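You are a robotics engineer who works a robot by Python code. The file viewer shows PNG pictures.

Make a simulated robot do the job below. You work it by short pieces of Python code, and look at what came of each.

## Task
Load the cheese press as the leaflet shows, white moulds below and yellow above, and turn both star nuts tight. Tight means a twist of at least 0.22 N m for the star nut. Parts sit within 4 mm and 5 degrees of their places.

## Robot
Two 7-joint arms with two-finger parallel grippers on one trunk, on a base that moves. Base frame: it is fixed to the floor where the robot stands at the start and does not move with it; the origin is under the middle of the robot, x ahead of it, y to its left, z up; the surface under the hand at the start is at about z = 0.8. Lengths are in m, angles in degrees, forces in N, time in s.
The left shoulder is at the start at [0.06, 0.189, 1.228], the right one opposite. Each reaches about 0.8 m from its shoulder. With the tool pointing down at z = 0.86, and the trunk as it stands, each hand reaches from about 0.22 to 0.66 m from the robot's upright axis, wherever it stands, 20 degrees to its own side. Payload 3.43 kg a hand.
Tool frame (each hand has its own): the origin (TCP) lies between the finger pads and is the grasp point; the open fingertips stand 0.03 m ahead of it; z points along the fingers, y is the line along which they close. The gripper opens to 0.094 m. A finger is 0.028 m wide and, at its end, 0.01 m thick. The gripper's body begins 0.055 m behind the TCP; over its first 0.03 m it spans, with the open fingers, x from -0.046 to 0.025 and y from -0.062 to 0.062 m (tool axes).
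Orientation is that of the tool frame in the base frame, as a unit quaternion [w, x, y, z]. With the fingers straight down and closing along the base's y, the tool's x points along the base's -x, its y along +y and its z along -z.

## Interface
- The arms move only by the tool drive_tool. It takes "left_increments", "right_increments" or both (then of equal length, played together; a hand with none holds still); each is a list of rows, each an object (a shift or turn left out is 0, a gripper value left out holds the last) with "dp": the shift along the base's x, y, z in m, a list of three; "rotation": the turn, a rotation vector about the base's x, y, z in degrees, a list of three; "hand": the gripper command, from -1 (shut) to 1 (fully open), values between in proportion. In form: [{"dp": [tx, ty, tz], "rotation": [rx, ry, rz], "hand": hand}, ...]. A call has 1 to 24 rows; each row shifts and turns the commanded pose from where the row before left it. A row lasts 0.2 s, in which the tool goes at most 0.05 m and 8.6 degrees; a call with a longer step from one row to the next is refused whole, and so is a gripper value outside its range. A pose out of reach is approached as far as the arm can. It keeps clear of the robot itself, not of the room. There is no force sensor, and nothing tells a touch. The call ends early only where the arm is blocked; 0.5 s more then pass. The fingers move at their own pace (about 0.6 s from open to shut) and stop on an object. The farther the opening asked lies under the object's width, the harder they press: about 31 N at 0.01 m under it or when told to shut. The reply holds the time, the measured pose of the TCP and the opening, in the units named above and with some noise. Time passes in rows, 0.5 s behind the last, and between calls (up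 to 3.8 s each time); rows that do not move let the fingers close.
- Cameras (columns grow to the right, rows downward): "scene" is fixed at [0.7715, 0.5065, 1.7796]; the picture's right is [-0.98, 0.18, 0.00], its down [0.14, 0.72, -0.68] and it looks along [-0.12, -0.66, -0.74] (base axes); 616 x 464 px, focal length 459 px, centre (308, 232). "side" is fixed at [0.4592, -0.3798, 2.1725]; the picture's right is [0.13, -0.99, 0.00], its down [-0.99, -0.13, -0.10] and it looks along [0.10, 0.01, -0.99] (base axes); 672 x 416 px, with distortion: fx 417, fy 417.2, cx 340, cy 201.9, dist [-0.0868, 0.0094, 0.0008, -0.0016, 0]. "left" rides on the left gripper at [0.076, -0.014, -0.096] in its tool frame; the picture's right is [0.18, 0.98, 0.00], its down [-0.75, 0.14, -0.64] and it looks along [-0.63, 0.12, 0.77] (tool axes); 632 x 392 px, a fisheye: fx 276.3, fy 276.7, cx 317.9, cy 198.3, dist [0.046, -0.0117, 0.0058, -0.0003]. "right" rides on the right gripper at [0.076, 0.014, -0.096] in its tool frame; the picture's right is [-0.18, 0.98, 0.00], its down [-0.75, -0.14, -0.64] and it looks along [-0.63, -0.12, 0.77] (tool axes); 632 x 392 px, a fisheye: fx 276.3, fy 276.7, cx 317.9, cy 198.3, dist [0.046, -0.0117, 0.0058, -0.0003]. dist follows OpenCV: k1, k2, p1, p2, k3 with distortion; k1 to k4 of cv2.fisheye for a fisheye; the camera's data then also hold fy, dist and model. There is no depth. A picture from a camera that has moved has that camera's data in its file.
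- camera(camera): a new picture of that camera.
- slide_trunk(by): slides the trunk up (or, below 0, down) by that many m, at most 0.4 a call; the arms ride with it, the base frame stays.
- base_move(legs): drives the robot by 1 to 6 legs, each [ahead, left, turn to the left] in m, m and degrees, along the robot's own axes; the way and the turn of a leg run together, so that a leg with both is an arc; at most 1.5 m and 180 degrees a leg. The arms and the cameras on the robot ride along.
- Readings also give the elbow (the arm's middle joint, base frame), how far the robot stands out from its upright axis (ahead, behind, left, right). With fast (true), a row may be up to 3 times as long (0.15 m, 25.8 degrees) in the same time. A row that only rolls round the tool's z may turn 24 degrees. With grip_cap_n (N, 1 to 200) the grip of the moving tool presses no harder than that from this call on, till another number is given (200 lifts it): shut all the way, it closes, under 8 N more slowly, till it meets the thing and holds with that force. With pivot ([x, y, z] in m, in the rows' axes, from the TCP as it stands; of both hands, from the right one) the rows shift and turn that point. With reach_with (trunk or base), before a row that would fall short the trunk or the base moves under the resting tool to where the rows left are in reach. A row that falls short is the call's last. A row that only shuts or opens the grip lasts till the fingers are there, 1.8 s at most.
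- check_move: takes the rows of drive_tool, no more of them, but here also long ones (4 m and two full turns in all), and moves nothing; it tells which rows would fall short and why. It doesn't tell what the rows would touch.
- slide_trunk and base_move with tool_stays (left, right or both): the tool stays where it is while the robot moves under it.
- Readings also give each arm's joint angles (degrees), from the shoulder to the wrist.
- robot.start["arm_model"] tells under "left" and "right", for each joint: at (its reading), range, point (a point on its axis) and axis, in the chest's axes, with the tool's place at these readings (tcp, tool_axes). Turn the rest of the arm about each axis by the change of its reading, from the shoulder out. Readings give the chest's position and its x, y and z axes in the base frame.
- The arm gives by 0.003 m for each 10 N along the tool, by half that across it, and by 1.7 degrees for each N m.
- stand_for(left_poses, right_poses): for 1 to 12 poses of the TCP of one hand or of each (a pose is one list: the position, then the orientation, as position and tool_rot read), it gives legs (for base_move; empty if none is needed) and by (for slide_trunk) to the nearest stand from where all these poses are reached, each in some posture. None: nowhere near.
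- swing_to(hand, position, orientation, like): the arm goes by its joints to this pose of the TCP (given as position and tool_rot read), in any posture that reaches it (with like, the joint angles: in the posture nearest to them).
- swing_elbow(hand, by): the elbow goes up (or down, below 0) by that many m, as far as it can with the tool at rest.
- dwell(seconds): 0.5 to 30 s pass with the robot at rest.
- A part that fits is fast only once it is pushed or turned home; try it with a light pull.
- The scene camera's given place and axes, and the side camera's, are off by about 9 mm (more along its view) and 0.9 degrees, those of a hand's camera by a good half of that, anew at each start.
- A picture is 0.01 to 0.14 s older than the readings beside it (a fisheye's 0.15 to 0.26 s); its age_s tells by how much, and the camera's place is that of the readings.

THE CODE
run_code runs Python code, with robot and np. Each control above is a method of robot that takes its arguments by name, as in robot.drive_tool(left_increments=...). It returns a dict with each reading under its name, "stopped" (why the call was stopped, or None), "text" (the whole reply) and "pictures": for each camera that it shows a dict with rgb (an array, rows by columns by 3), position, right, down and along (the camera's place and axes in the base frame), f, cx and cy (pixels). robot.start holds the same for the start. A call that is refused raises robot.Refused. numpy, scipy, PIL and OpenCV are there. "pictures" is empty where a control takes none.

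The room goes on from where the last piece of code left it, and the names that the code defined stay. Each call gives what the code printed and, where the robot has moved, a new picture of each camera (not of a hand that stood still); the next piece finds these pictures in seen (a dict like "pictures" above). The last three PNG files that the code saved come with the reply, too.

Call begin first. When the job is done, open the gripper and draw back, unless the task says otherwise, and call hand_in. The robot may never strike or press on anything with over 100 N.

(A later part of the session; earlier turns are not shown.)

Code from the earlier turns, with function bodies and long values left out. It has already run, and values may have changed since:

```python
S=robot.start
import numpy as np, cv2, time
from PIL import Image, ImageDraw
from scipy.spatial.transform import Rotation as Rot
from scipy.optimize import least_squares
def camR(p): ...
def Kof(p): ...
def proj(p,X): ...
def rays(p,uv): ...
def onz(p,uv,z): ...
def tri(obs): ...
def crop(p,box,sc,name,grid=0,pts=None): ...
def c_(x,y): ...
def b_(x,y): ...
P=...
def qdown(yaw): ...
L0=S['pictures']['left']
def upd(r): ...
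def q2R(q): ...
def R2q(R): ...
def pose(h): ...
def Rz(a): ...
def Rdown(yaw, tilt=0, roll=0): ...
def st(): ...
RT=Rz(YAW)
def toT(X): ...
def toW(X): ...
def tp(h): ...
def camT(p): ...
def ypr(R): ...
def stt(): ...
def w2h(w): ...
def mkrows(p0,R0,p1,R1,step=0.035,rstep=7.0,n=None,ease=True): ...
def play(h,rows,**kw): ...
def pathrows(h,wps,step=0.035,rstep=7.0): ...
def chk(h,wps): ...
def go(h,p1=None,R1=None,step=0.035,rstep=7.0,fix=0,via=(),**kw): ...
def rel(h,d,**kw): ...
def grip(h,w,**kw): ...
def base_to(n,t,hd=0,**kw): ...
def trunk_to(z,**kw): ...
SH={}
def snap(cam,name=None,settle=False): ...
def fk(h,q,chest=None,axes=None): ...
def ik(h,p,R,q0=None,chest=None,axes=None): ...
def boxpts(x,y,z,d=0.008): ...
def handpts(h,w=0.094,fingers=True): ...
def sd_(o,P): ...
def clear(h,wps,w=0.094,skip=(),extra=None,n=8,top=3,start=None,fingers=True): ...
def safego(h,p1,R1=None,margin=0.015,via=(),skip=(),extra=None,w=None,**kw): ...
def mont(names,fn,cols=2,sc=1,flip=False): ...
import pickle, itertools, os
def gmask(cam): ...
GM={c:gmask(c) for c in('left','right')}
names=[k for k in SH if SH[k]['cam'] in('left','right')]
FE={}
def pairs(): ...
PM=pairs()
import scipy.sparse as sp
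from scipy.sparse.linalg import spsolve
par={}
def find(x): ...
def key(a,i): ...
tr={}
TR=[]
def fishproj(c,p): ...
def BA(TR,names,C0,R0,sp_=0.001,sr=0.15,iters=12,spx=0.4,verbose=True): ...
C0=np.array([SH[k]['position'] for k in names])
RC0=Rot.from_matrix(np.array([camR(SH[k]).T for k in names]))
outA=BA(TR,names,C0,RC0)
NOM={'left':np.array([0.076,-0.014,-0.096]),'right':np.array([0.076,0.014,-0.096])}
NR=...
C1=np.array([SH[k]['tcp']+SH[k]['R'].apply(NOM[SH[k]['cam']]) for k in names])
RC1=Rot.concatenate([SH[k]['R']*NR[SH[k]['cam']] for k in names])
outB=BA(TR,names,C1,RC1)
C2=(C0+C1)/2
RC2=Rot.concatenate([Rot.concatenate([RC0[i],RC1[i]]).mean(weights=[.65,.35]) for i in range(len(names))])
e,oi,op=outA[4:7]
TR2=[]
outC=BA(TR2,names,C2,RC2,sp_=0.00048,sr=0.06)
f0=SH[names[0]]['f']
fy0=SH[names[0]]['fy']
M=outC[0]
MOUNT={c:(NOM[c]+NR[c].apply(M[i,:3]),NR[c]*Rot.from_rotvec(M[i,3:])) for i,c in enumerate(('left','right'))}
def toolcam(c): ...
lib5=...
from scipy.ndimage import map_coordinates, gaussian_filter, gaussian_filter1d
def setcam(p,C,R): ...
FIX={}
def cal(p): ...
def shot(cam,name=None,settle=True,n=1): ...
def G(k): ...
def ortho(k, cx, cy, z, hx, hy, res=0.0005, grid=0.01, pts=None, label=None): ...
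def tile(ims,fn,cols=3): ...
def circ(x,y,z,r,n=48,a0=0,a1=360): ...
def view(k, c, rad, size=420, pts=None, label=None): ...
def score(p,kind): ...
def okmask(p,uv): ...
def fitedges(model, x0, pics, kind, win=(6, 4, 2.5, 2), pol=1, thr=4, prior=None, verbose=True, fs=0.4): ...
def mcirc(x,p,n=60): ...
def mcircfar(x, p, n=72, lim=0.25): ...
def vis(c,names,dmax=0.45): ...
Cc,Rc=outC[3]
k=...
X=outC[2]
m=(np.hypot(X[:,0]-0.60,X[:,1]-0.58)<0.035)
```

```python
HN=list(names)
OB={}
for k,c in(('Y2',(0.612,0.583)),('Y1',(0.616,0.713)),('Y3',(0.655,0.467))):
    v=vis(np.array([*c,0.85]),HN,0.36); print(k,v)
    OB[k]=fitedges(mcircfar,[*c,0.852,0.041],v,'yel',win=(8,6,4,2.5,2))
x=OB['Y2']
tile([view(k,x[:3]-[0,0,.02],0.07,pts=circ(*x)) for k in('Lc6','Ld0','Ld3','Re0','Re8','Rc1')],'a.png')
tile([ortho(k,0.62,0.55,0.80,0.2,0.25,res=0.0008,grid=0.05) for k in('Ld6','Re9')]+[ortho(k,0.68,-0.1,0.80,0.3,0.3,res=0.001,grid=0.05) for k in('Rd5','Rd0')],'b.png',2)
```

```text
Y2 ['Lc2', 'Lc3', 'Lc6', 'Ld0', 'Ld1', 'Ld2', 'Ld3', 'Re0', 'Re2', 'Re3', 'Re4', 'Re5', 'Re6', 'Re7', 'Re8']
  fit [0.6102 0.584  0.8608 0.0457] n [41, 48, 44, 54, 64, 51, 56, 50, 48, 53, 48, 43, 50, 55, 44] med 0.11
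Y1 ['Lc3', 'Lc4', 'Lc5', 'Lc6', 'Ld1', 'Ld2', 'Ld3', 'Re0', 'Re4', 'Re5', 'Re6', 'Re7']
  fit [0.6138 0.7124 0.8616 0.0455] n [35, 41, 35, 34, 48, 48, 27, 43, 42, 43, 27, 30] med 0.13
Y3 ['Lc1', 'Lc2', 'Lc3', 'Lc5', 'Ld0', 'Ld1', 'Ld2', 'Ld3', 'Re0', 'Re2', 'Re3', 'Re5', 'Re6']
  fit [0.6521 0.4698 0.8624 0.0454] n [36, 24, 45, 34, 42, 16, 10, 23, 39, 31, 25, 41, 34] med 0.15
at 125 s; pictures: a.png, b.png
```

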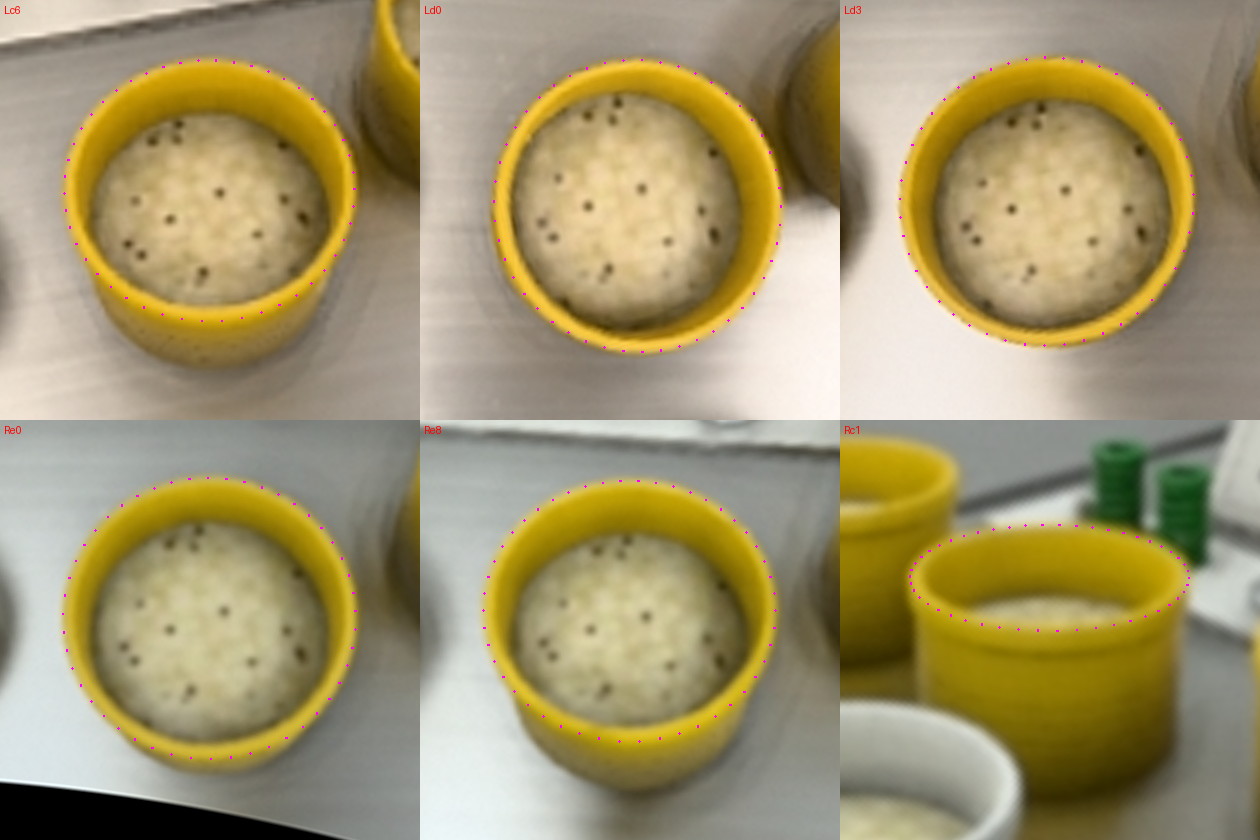

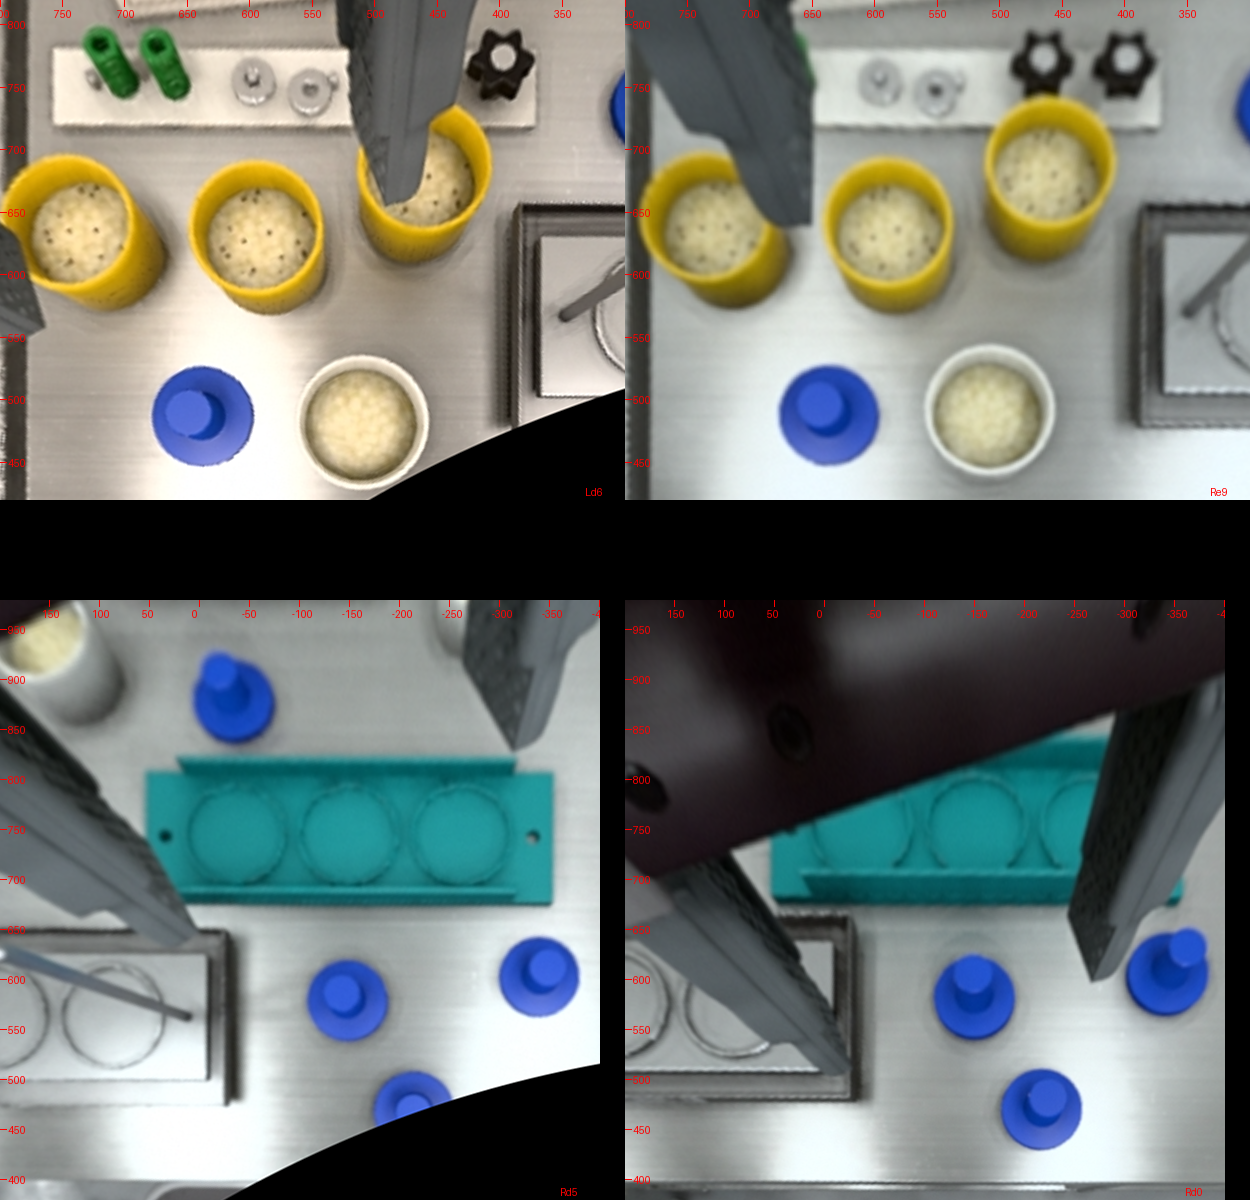

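```python
F0={'F1':(0.487,0.637),'F2':(0.733,0.273),'F3':(0.877,-0.034),'F4':(0.578,-0.149),'F5':(0.603,-0.339),'F6':(0.470,-0.216)}
def mdisc(x,p,n=60,th=0.005):
    # silhouette of a thin disc: far side at top, near side at bottom
    P,Q=mcirc(x,p,n); nr=(Q-P)/0.0005; v=p['position']-P; v[:,2]=0; near=(nr*v).sum(1)>0
    P[near,2]-=x[4]; Q[near,2]-=x[4]; return P,Q
for k,c in F0.items():
    v=vis(np.array([*c,0.81]),HN,0.52); print(k,v)
    OB[k]=fitedges(mdisc,[*c,0.806,0.039,0.005],v,'blue',win=(5,4,2.5,2),prior=[1,1,1,1,0.003])
x=OB['F1']
tile([view(k,x[:3]+[0,0,.01],0.055,pts=circ(*x[:4])) for k in('Ld0','Re3','Re8','Re6')]+[view(k,OB[f][:3]+[0,0,.01],0.055,pts=circ(*OB[f][:4])) for k,f in(('Rc1','F6'),('Lc0','F2'))],'a.png')
tile([view(k,[0.56,0.365,1.05],0.05) for k in('Lc6','Ld6','Ld8','Ld9','Rc1','Lc2')],'b.png')
tile([view(k,[0.56,0.31,0.82],0.09) for k in('Ld3','Ld6','Re8','Lc6','Rc0','Lc2')],'c.png')
```

```text
F1 ['Lc6', 'Ld0', 'Ld2', 'Ld3', 'Ld6', 'Ld7', 'Re3', 'Re6', 'Re7', 'Re8']
  fit [0.486  0.6351 0.8097 0.0392 0.0013] n [34, 60, 60, 32, 60, 46, 60, 60, 50, 60] med 0.15
F2 ['Lc0', 'Lc1', 'Lc3', 'Lc5', 'Ld3', 'Re0', 'Re1', 'Re5', 'Re8']
  fit [0.7303 0.2744 0.811  0.0386 0.0063] n [28, 52, 53, 52, 52, 52, 52, 52, 52] med 0.22
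F3 ['Rd2', 'Rd4']
  fit [ 0.8753 -0.0364  0.808   0.0394  0.0035] n [44, 52] med 0.09
F4 ['Rd0', 'Rd1', 'Rd3', 'Rd4', 'Rd5']
  fit [ 0.5776 -0.1493  0.8113  0.039   0.0057] n [60, 53, 60, 35, 60] med 0.15
F5 ['Rd0', 'Rd1', 'Rd4']
  fit [ 0.6007 -0.3384  0.8106  0.039   0.0048] n [40, 60, 60] med 0.16
F6 ['Rc0', 'Rd0', 'Rd4']
  fit [ 0.4681 -0.2157  0.809   0.0391  0.0045] n [52, 60, 36] med 0.17
at 125 s; pictures: a.png, b.png, c.png
```

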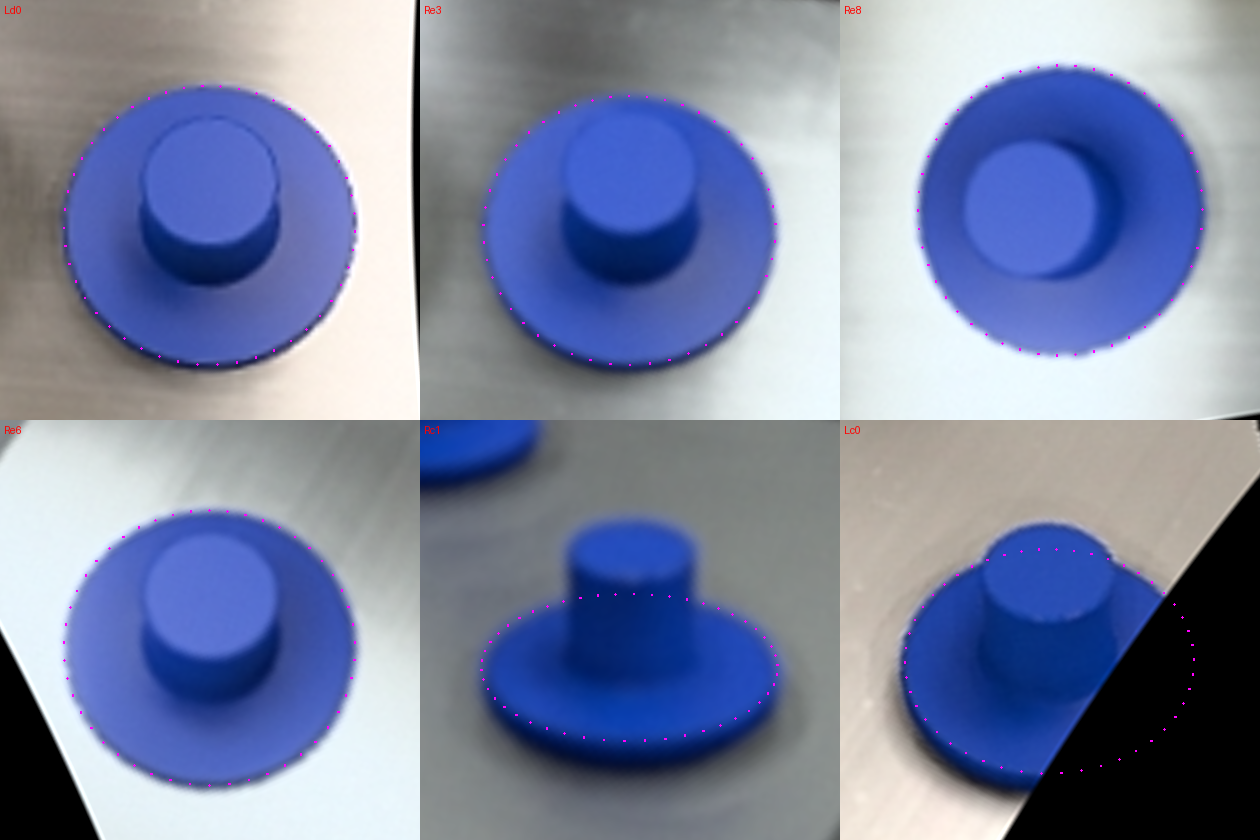

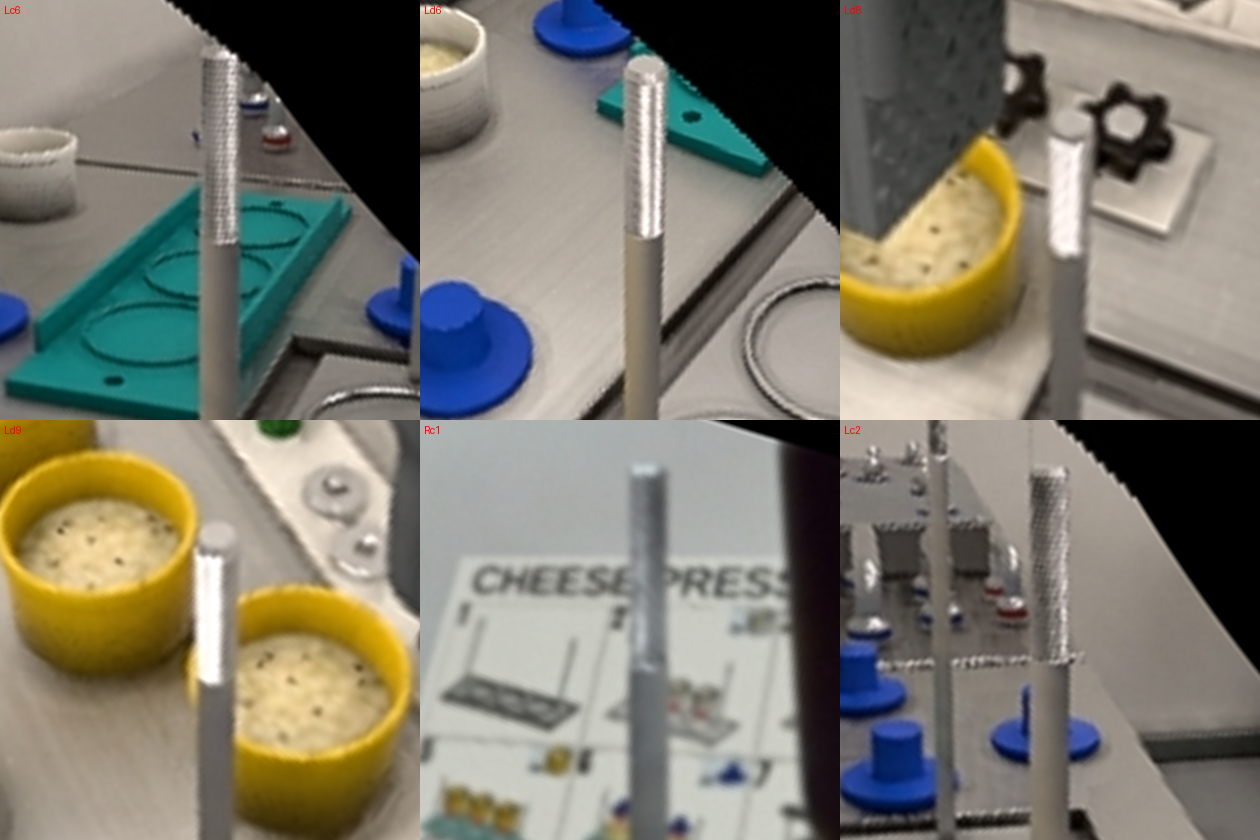

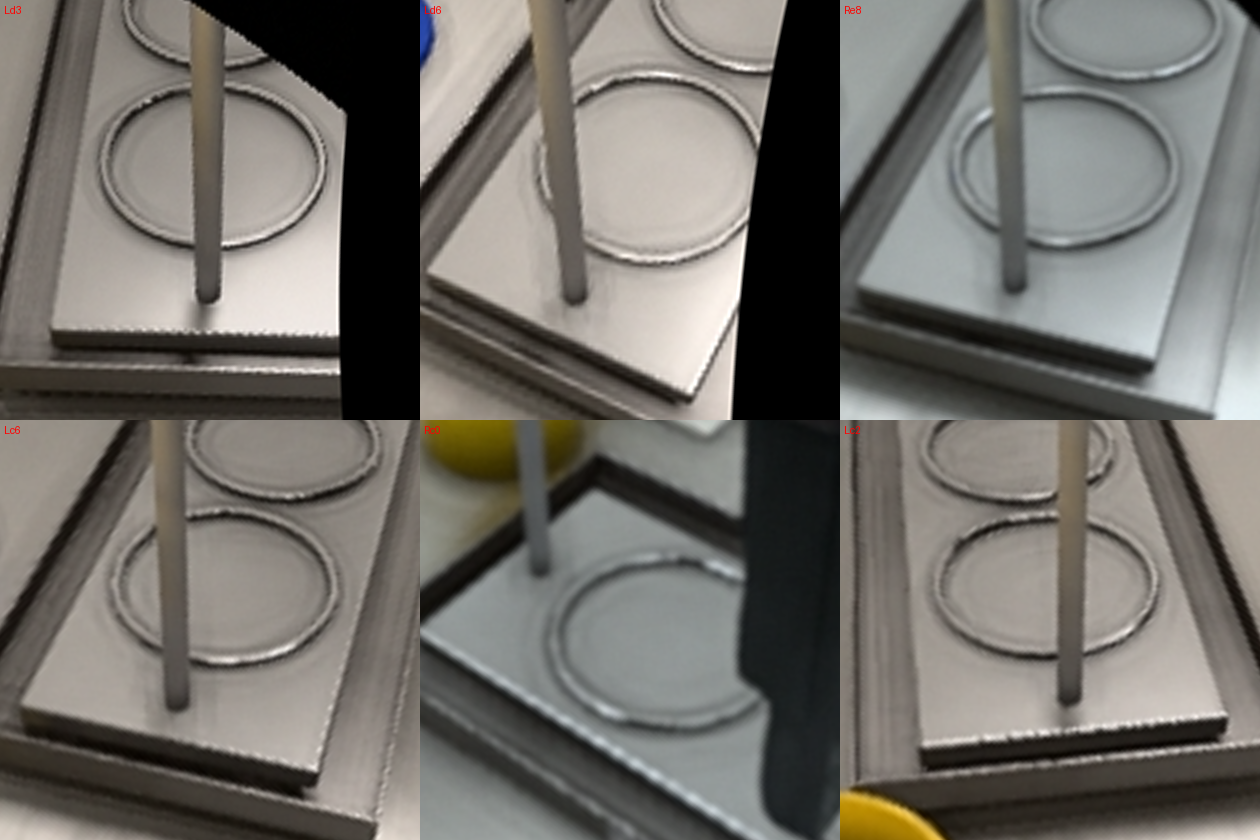

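```python
def mrod(x,p,z0=0.84,z1=1.03,n=30):
    z=np.linspace(z0,z1,n); C=np.stack([x[0]+x[3]*(z-1.08),x[1]+x[4]*(z-1.08),z],1)
    v=C-p['position']; s=np.stack([-v[:,1],v[:,0],0*z],1); s/=np.linalg.norm(s,axis=1)[:,None]
    return np.r_[C+s*x[2],C-s*x[2]],np.r_[C+s*(x[2]+.0005),C-s*(x[2]+.0005)]
vA=vis(np.array([0.56,0.365,0.95]),HN,0.42); vB=vis(np.array([0.56,0.0,0.95]),HN,0.48); print(vA,vB)
OB['rodA']=fitedges(mrod,[0.559,0.364,0.005,0,0],vA,'gray',pol=0,win=(4,3,2,1.5),prior=[1,1,1,.01,.01],thr=2)
OB['rodB']=fitedges(mrod,[0.557,0.0,0.005,0,0],vB,'gray',pol=0,win=(4,3,2,1.5),prior=[1,1,1,.01,.01],thr=2)
for i,t in enumerate((0.295,0.182,0.069)):
    v=vis(np.array([0.558,t,0.82]),HN,0.5)
    OB['ring%d'%(i+1)]=fitedges(mcirc,[0.558,t,0.822,0.047],v,'gray',pol=2,win=(4,3,2),thr=1.5)
def rodpts(x,top=1.088): return np.r_[circ(x[0],x[1],top,x[2],16),circ(x[0]+x[3]*(-.26),x[1]+x[4]*(-.26),0.82,x[2],16)]
tile([view(k,[*OB['rodB'][:2],1.07],0.03,pts=rodpts(OB['rodB'])) for k in('Ld9','Ld8','Rd5')]+[view(k,[*OB['rodA'][:2],1.07],0.03,pts=rodpts(OB['rodA'])) for k in('Ld9','Ld6','Rc1')],'a.png')
pts=np.concatenate([circ(*OB['ring%d'%i]) for i in(1,2,3)]+[rodpts(OB['rodA']),rodpts(OB['rodB'])])
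tile([ortho(k,0.558,0.18,0.82,0.1,0.23,res=0.0004,grid=0.02,pts=pts) for k in('Ld8','Rc0','L1')],'b.png',1)
for k,c in(('W1',(0.475,0.51)),('W2',(0.894,0.12)),('W3',(0.953,-0.272))):
    v=vis(np.array([*c,0.85]),HN,0.56); print(k,v)
    OB[k]=fitedges(mcircfar,[*c,0.861,0.045],v,'gray',pol=0,win=(5,4,2.5,2),prior=[1,1,0.002,0.001],thr=2)
tile([view(k,OB[f][:3]-[0,0,.02],0.07,pts=circ(*OB[f])) for k,f in(('Ld6','W1'),('Re4','W1'),('Rd2','W2'),('Rd6','W2'),('Rd2','W3'),('Rd3','W3'))],'c.png')
```

```text
['Lc2', 'Lc6', 'Ld6', 'Ld8', 'Ld9', 'Rc0', 'Rc1', 'Re0', 'Re2', 'Re4', 'Re5', 'Re8'] ['R1', 'Ld9', 'Rc0', 'Rd1', 'Rd5']
  fit [0.5595 0.3597 0.0049 0.0007 0.0004] n [57, 56, 58, 54, 58, 58, 21, 55, 56, 50, 58, 44] med 0.17
  fit [ 0.5581 -0.0003  0.0048 -0.0017 -0.0004] n [55, 36, 35, 53, 60] med 0.3
  fit [0.5585 0.2962 0.8278 0.0469] n [27, 48, 45, 40, 36, 35, 32, 40, 34, 39, 39, 37] med 0.56
  fit [0.5617 0.1821 0.8208 0.0466] n [32, 27, 8, 13, 33] med 0.47
  fit [0.5585 0.0693 0.8317 0.0475] n [33, 59, 38, 28] med 0.24
W1 ['L1', 'Lc6', 'Ld2', 'Ld6', 'Ld7', 'Ld8', 'Ld9', 'Rc0', 'Rc1', 'Re2', 'Re4', 'Re7', 'Re8', 'Re9']
  fit [0.4797 0.513  0.8625 0.0434] n [41, 32, 34, 50, 43, 40, 39, 26, 37, 24, 29, 22, 30, 42] med 0.42
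W2 ['Lc0', 'Rd1', 'Rd2']
  fit [0.8961 0.1195 0.8616 0.0457] n [38, 25, 39] med 0.15
W3 ['Rd2', 'Rd3']
  fit [ 0.9546 -0.2806  0.8644  0.0452] n [25, 39] med 0.1
at 125 s; pictures: a.png, b.png, c.png
```

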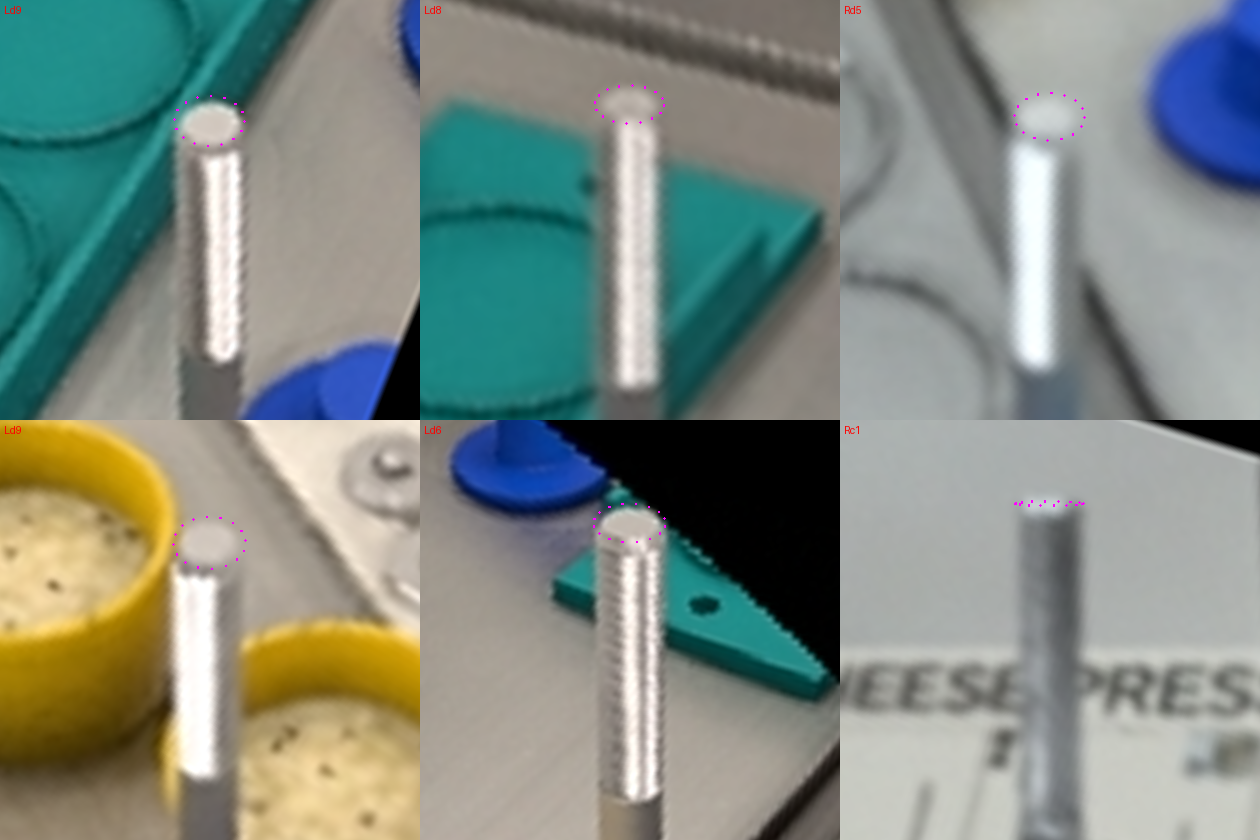

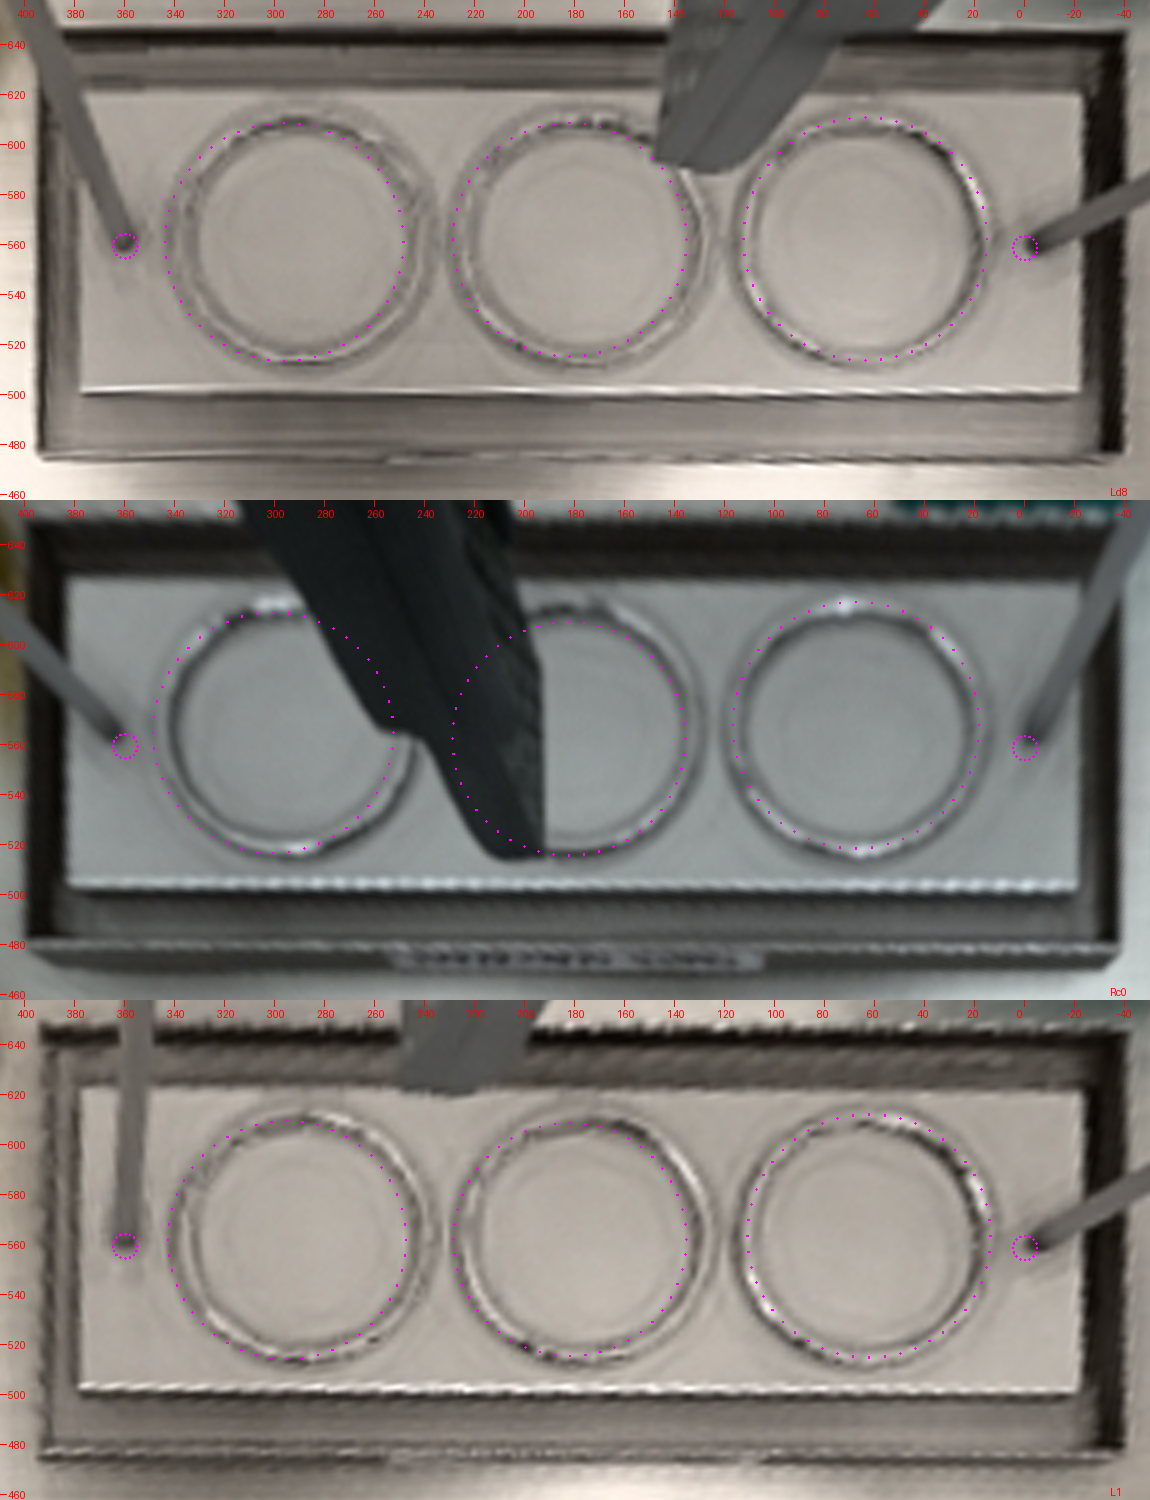

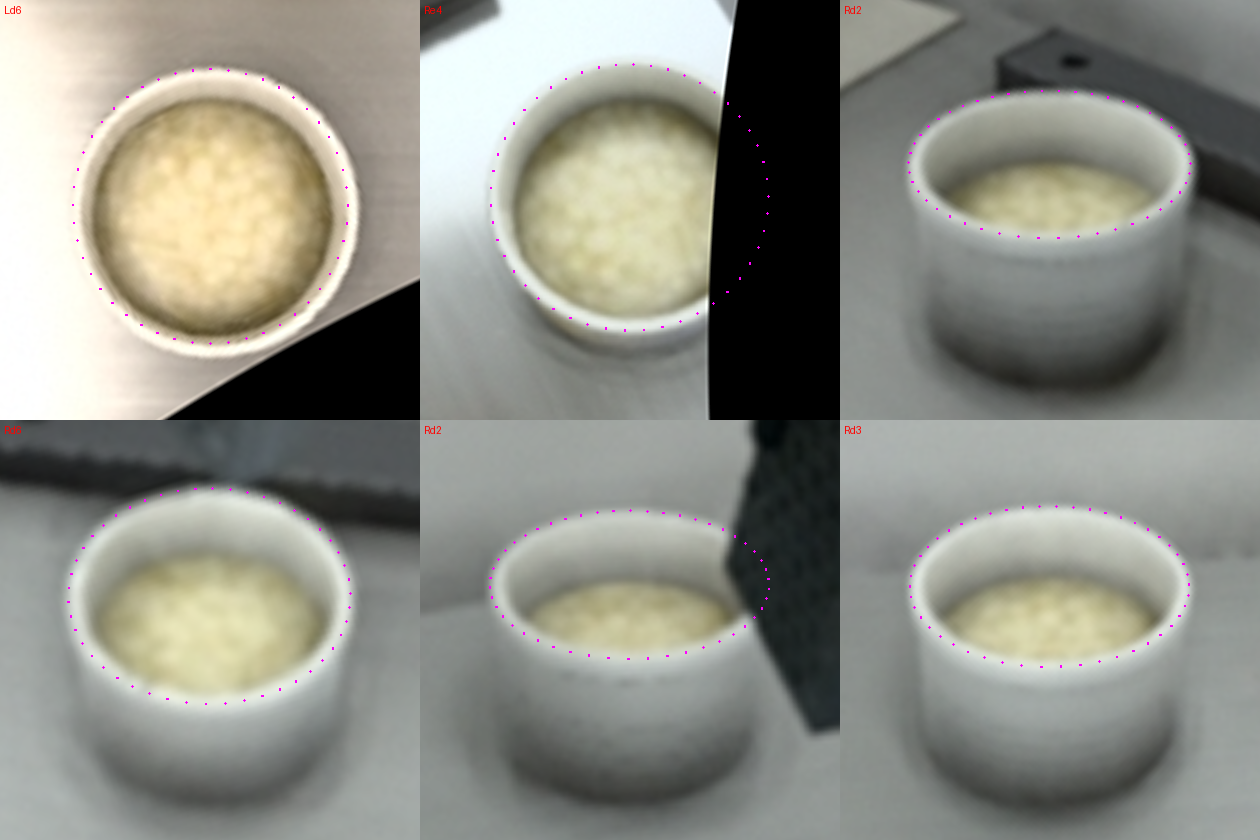

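```python
def rectpts(cx,cy,z,hx,hy,yaw,n=(10,30),shrink=0.9):
    R=Rz(np.degrees(yaw)); a=np.linspace(-1,1,n[0])*shrink; b=np.linspace(-1,1,n[1])*shrink
    P=np.r_[np.stack([a*hx,0*a+hy],1),np.stack([a*hx,0*a-hy],1),np.stack([0*b+hx,b*hy],1),np.stack([0*b-hx,b*hy],1)]
    N=np.r_[[[0,1]]*n[0],[[0,-1]]*n[0],[[1,0]]*n[1],[[-1,0]]*n[1]]
    P=R.apply(np.c_[P,np.zeros(len(P))])+[cx,cy,z]; N=R.apply(np.c_[N,np.zeros(len(N))]); return P,N
def mbase(x,p):
    P,N=rectpts(*x[:6]); far=(N*(p['position']-P)).sum(1)<0; return P,P+N*0.0005,far
v=['L1','Ld8','Ld9','Rc0','Rc1','Rd0','Rd5','Re9','Ld3','Ld6','Re8','Lc6','Lc2','Re0','Re5']
OB['base']=fitedges(mbase,[0.5588,0.1797,0.827,0.06,0.2,0],v,'gray',pol=1,win=(4,3,2),thr=2)
def mteal(x,p):
    P,N=rectpts(*x[:6],n=(10,60),shrink=0.97); far=(N*(p['position']-P)).sum(1)<0; P[~far,2]-=x[6]
    ok=~(far&(np.abs(N[:,0])>.9)); return P,P+N*0.0005,ok
v=['Rd0','Rd1','Rd2','Rd3','Rd4','Rd5','Rd6','Ld9','R1']
OB['teal']=fitedges(mteal,[0.741,-0.15,0.812,0.062,0.2,0,0.01],v,'teal',pol=1,win=(5,4,3,2),thr=2)
b=OB['base']; pts=np.concatenate([circ(0.5588+s*0.0004,0.1797+s*0.112,b[2]+0.002,0.047) for s in(1,0,-1)]+[rectpts(*b[:6])[0]])
tile([ortho(k,0.558,0.18,b[2]+0.002,0.07,0.21,res=0.0003,grid=0.02,pts=pts) for k in('Ld8','Ld3','Rd5')],'a.png',1)
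t=OB['teal']
tile([ortho(k,t[0],t[1],t[2],0.08,0.21,res=0.0003,grid=0.02,pts=rectpts(*t[:6])[0]) for k in('Rd2','Rd3','Rd4')],'b.png',1)
tile([view(k,c,0.06) for k,c in(('Rd2',[0.74,0.02,0.815]),('Rd3',[0.74,-0.32,0.815]),('Rd4',[0.74,-0.32,0.815]),('Rd2',[1.0,-0.14,0.815]),('Rd4',[1.0,-0.14,0.815]),('Lc0',[1.0,0.2,0.815]))],'c.png')
```

```text
fit [ 0.5586  0.1795  0.8278  0.0593  0.1972 -0.004 ] n [43, 38, 43, 39, 27, 24, 30, 33, 15, 18, 19, 34, 68, 45, 53] med 0.12
  fit [ 0.7391 -0.1515  0.8131  0.0639  0.1985 -0.0051  0.0126] n [43, 73, 27, 73, 56, 66, 17, 70, 59] med 0.34
at 125 s; pictures: a.png, b.png, c.png
```

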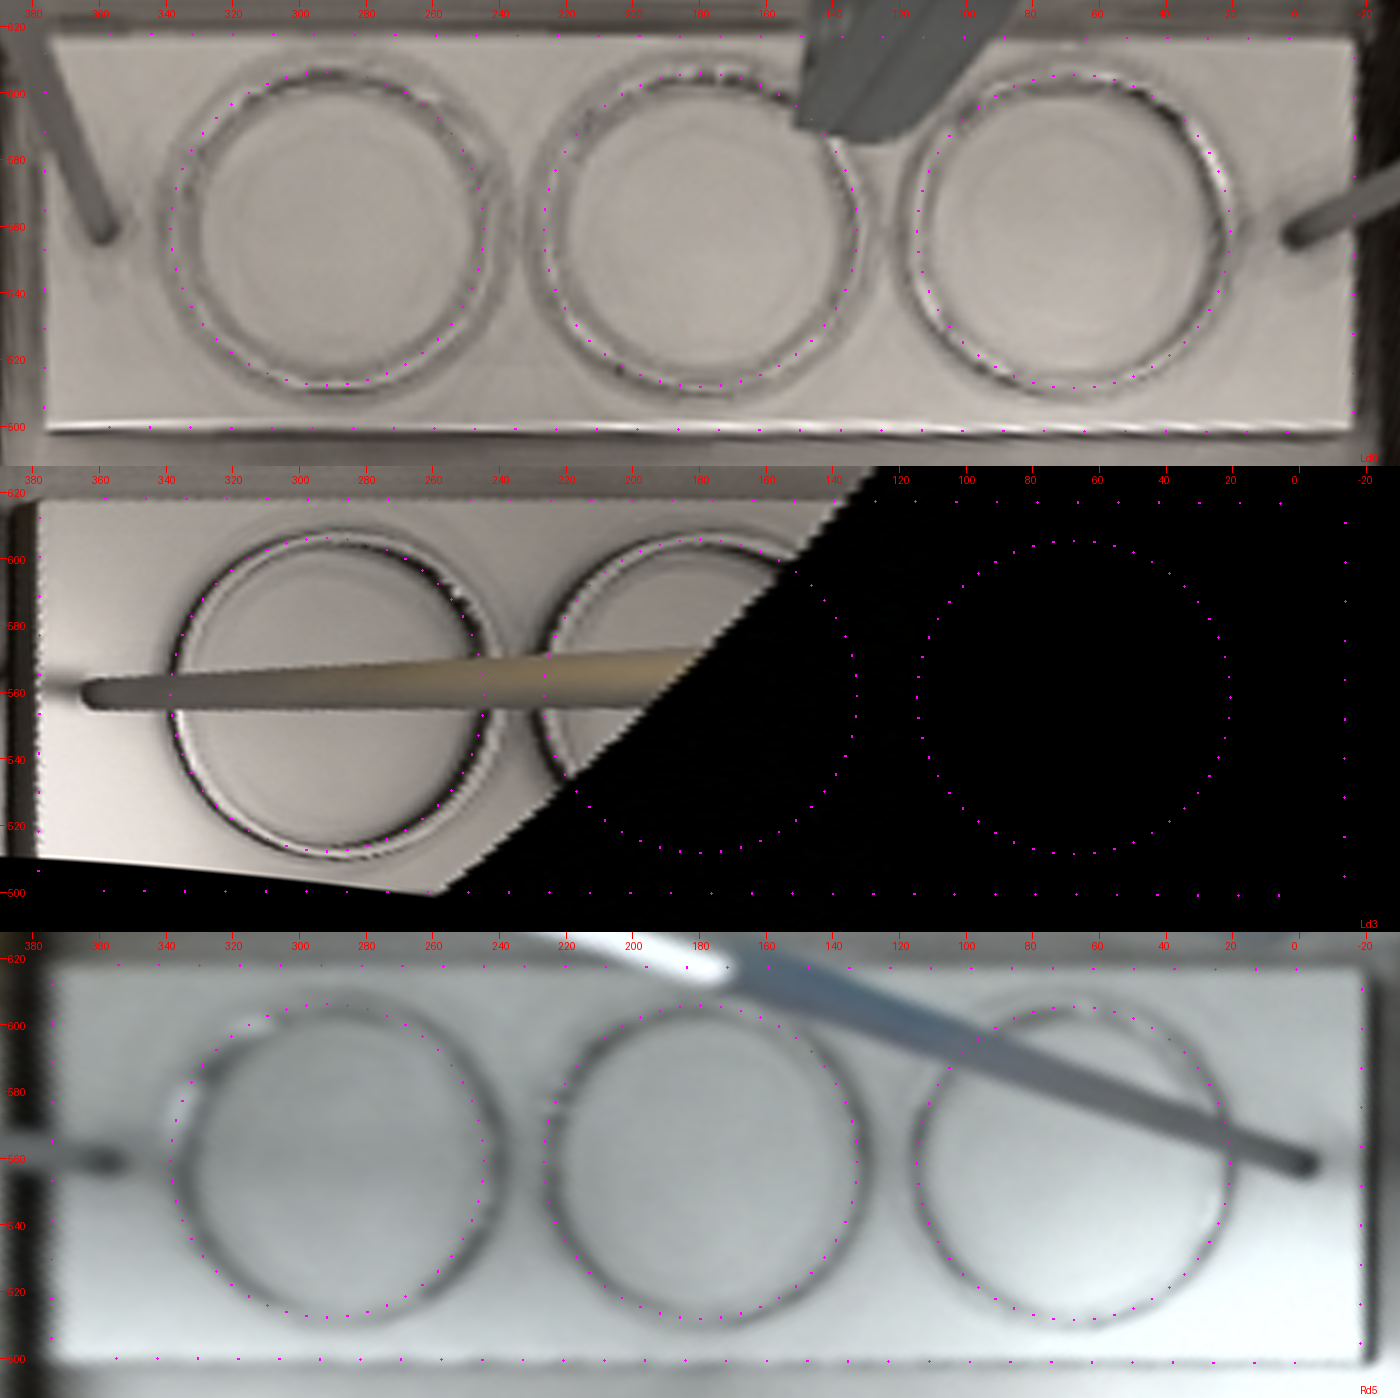

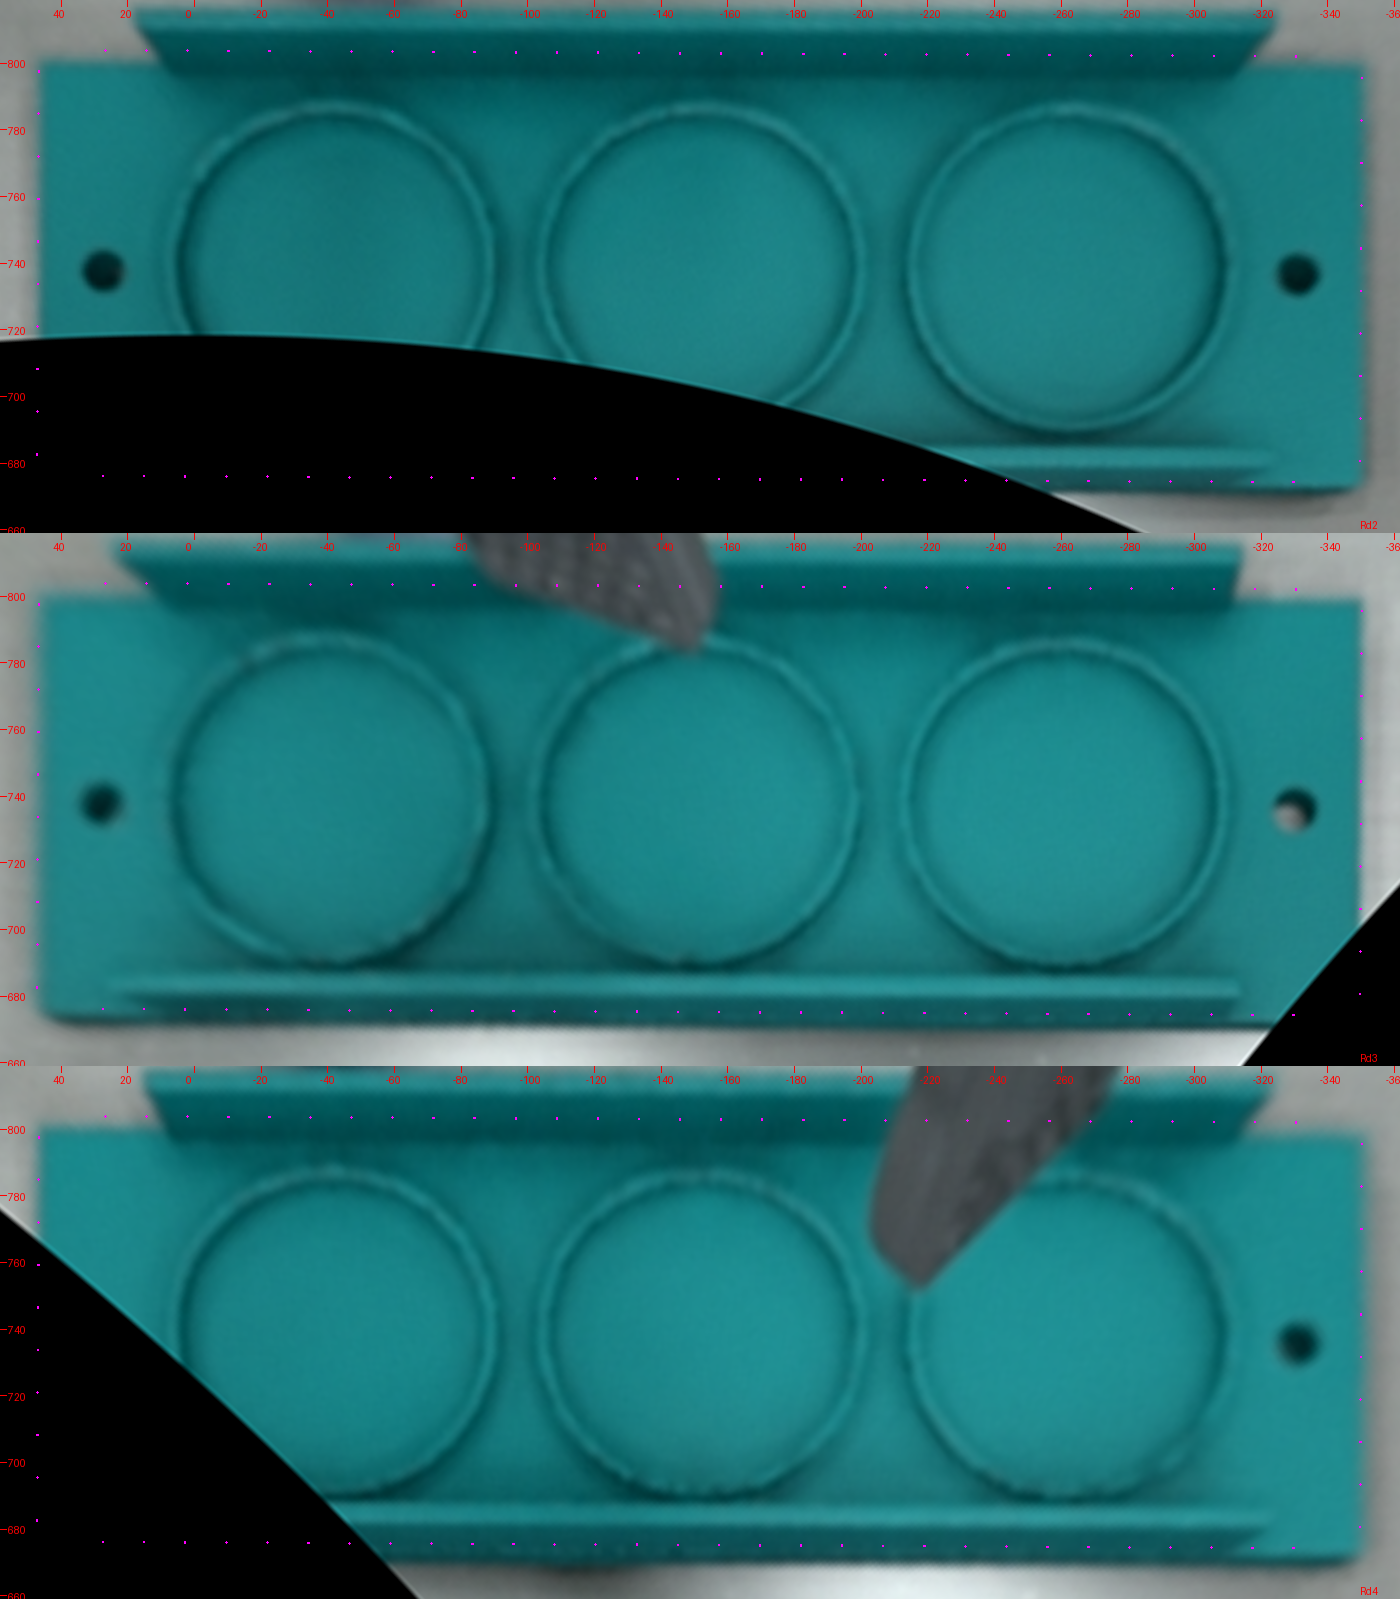

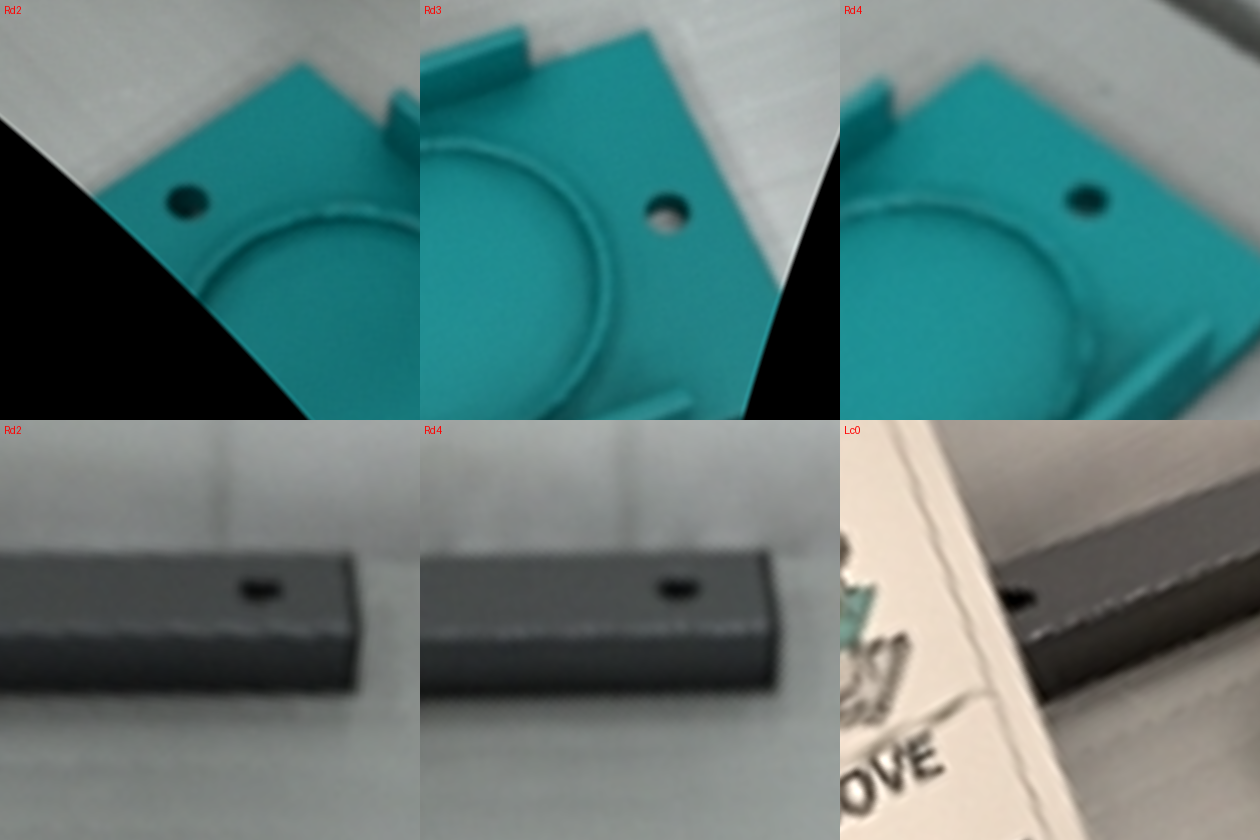

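```python
KP={'rodA_top':[0.5595,0.3597,1.088],'rodB_top':[0.5581,-0.0003,1.088],'ring1':[0.5592,0.2897,0.83],'ring2':[0.5588,0.1797,0.83],'ring3':[0.5584,0.0697,0.83],
'tealh1':[0.738,0.0275,0.813],'tealh2':[0.7365,-0.3305,0.813]}
for k in('W1','W2','W3','Y1','Y2','Y3'): KP[k]=[*OB[k][:2],0.862]
for k in('F1','F2','F3','F4','F5'): KP[k]=[*OB[k][:2],0.841]
for j,(c,k) in enumerate((('scene','S1'),('side','D1'))):
    p=SH[k]; R0_=Rot.from_matrix(camR(p).T); X=np.array(list(KP.values())); uv=np.array([P[a][j] for a in KP])
    def f(x): return np.r_[(proj(setcam(p,p['position']+x[:3],Rot.from_rotvec(x[3:])*R0_),X)-uv).ravel()/0.5,x[:3]/0.02,x[3:]/0.02]
    s=least_squares(f,np.zeros(6),loss='soft_l1'); print(c,s.x[:3],np.degrees(s.x[3:]),np.abs(s.fun[:-6]*.5).mean())
    FIX[c]=(p['position']+s.x[:3],Rot.from_rotvec(s.x[3:])*R0_)
SC=cal(SH['S1']); SD=cal(SH['D1'])
for k in('barh1','barh2','G1','G2','Wa1','Wa2','N1','N2','tabcorner'): print(k,tri([(SC,P[k][0]),(SD,P[k][1])]))
tile([ortho(k,1.0,0.03,0.821,0.1,0.25,res=0.0005,grid=0.02,label=l) for k,l in((SD,'side'),('Rd6','Rd6'),('Rd2','Rd2'))],'a.png',1)
# lower shelf
def edge_n(p,uv,zs=(0.12,0.15,0.18,0.21,0.24)): return [np.round(onz(p,uv,z)[:,0],3) for z in zs]
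print(edge_n(SC,[(300,452),(428,268)]))
Lz=snap('left'); L0T=camT(L0); L0T['cam']='left'; L0T['tcp']=toT(S['left_position']); L0T['R']=RT.inv()*q2R(S['left_tool_rot']); L0T=cal(L0T)
print(edge_n(L0T,[(194,0),(310,155)]))
crop(SH['Rc1'],(80,0,600,130),2.5,'b.png',20)
crop(SH['S1'],(330,330,560,464),4,'c.png',20)
print(SH['S1']['ST']['chest position'],toT(SH['S1']['ST']['chest position']))
```

```text
scene [-0.0026 -0.0038  0.0094] [ 0.8469  0.9663 -0.0401] 0.40014633843721764
side [-0.0002 -0.0053  0.0044] [ 0.1296 -0.5995 -0.5693] 0.30700016427536725
barh1 (array([1.0118, 0.2071, 0.821 ]), [0.0, 0.0])
barh2 (array([ 1.0098, -0.1564,  0.8198]), [0.0, 0.0])
G1 (array([0.7472, 0.6979, 0.8538]), [0.1, 0.1])
G2 (array([0.7466, 0.6579, 0.8533]), [0.6, 0.4])
Wa1 (array([0.745 , 0.5968, 0.8171]), [0.0, 0.0])
Wa2 (array([0.7375, 0.5523, 0.8162]), [0.2, 0.2])
N1 (array([0.7446, 0.4715, 0.8387]), [0.0, 0.0])
N2 (array([0.7438, 0.4099, 0.8387]), [0.2, 0.2])
tabcorner (array([ 1.053 , -0.4336,  0.7924]), [1.4, 1.6])
[array([0.445, 0.449]), array([0.44 , 0.443]), array([0.435, 0.438]), array([0.429, 0.433]), array([0.424, 0.428])]
[array([0.452, 0.471]), array([0.442, 0.461]), array([0.432, 0.45 ]), array([0.423, 0.44 ]), array([0.413, 0.43 ])]
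[0.2067, 0.0562, 1.3779] [0.0999 0.1895 1.3779]
at 125 s; pictures: a.png, b.png, c.png
```

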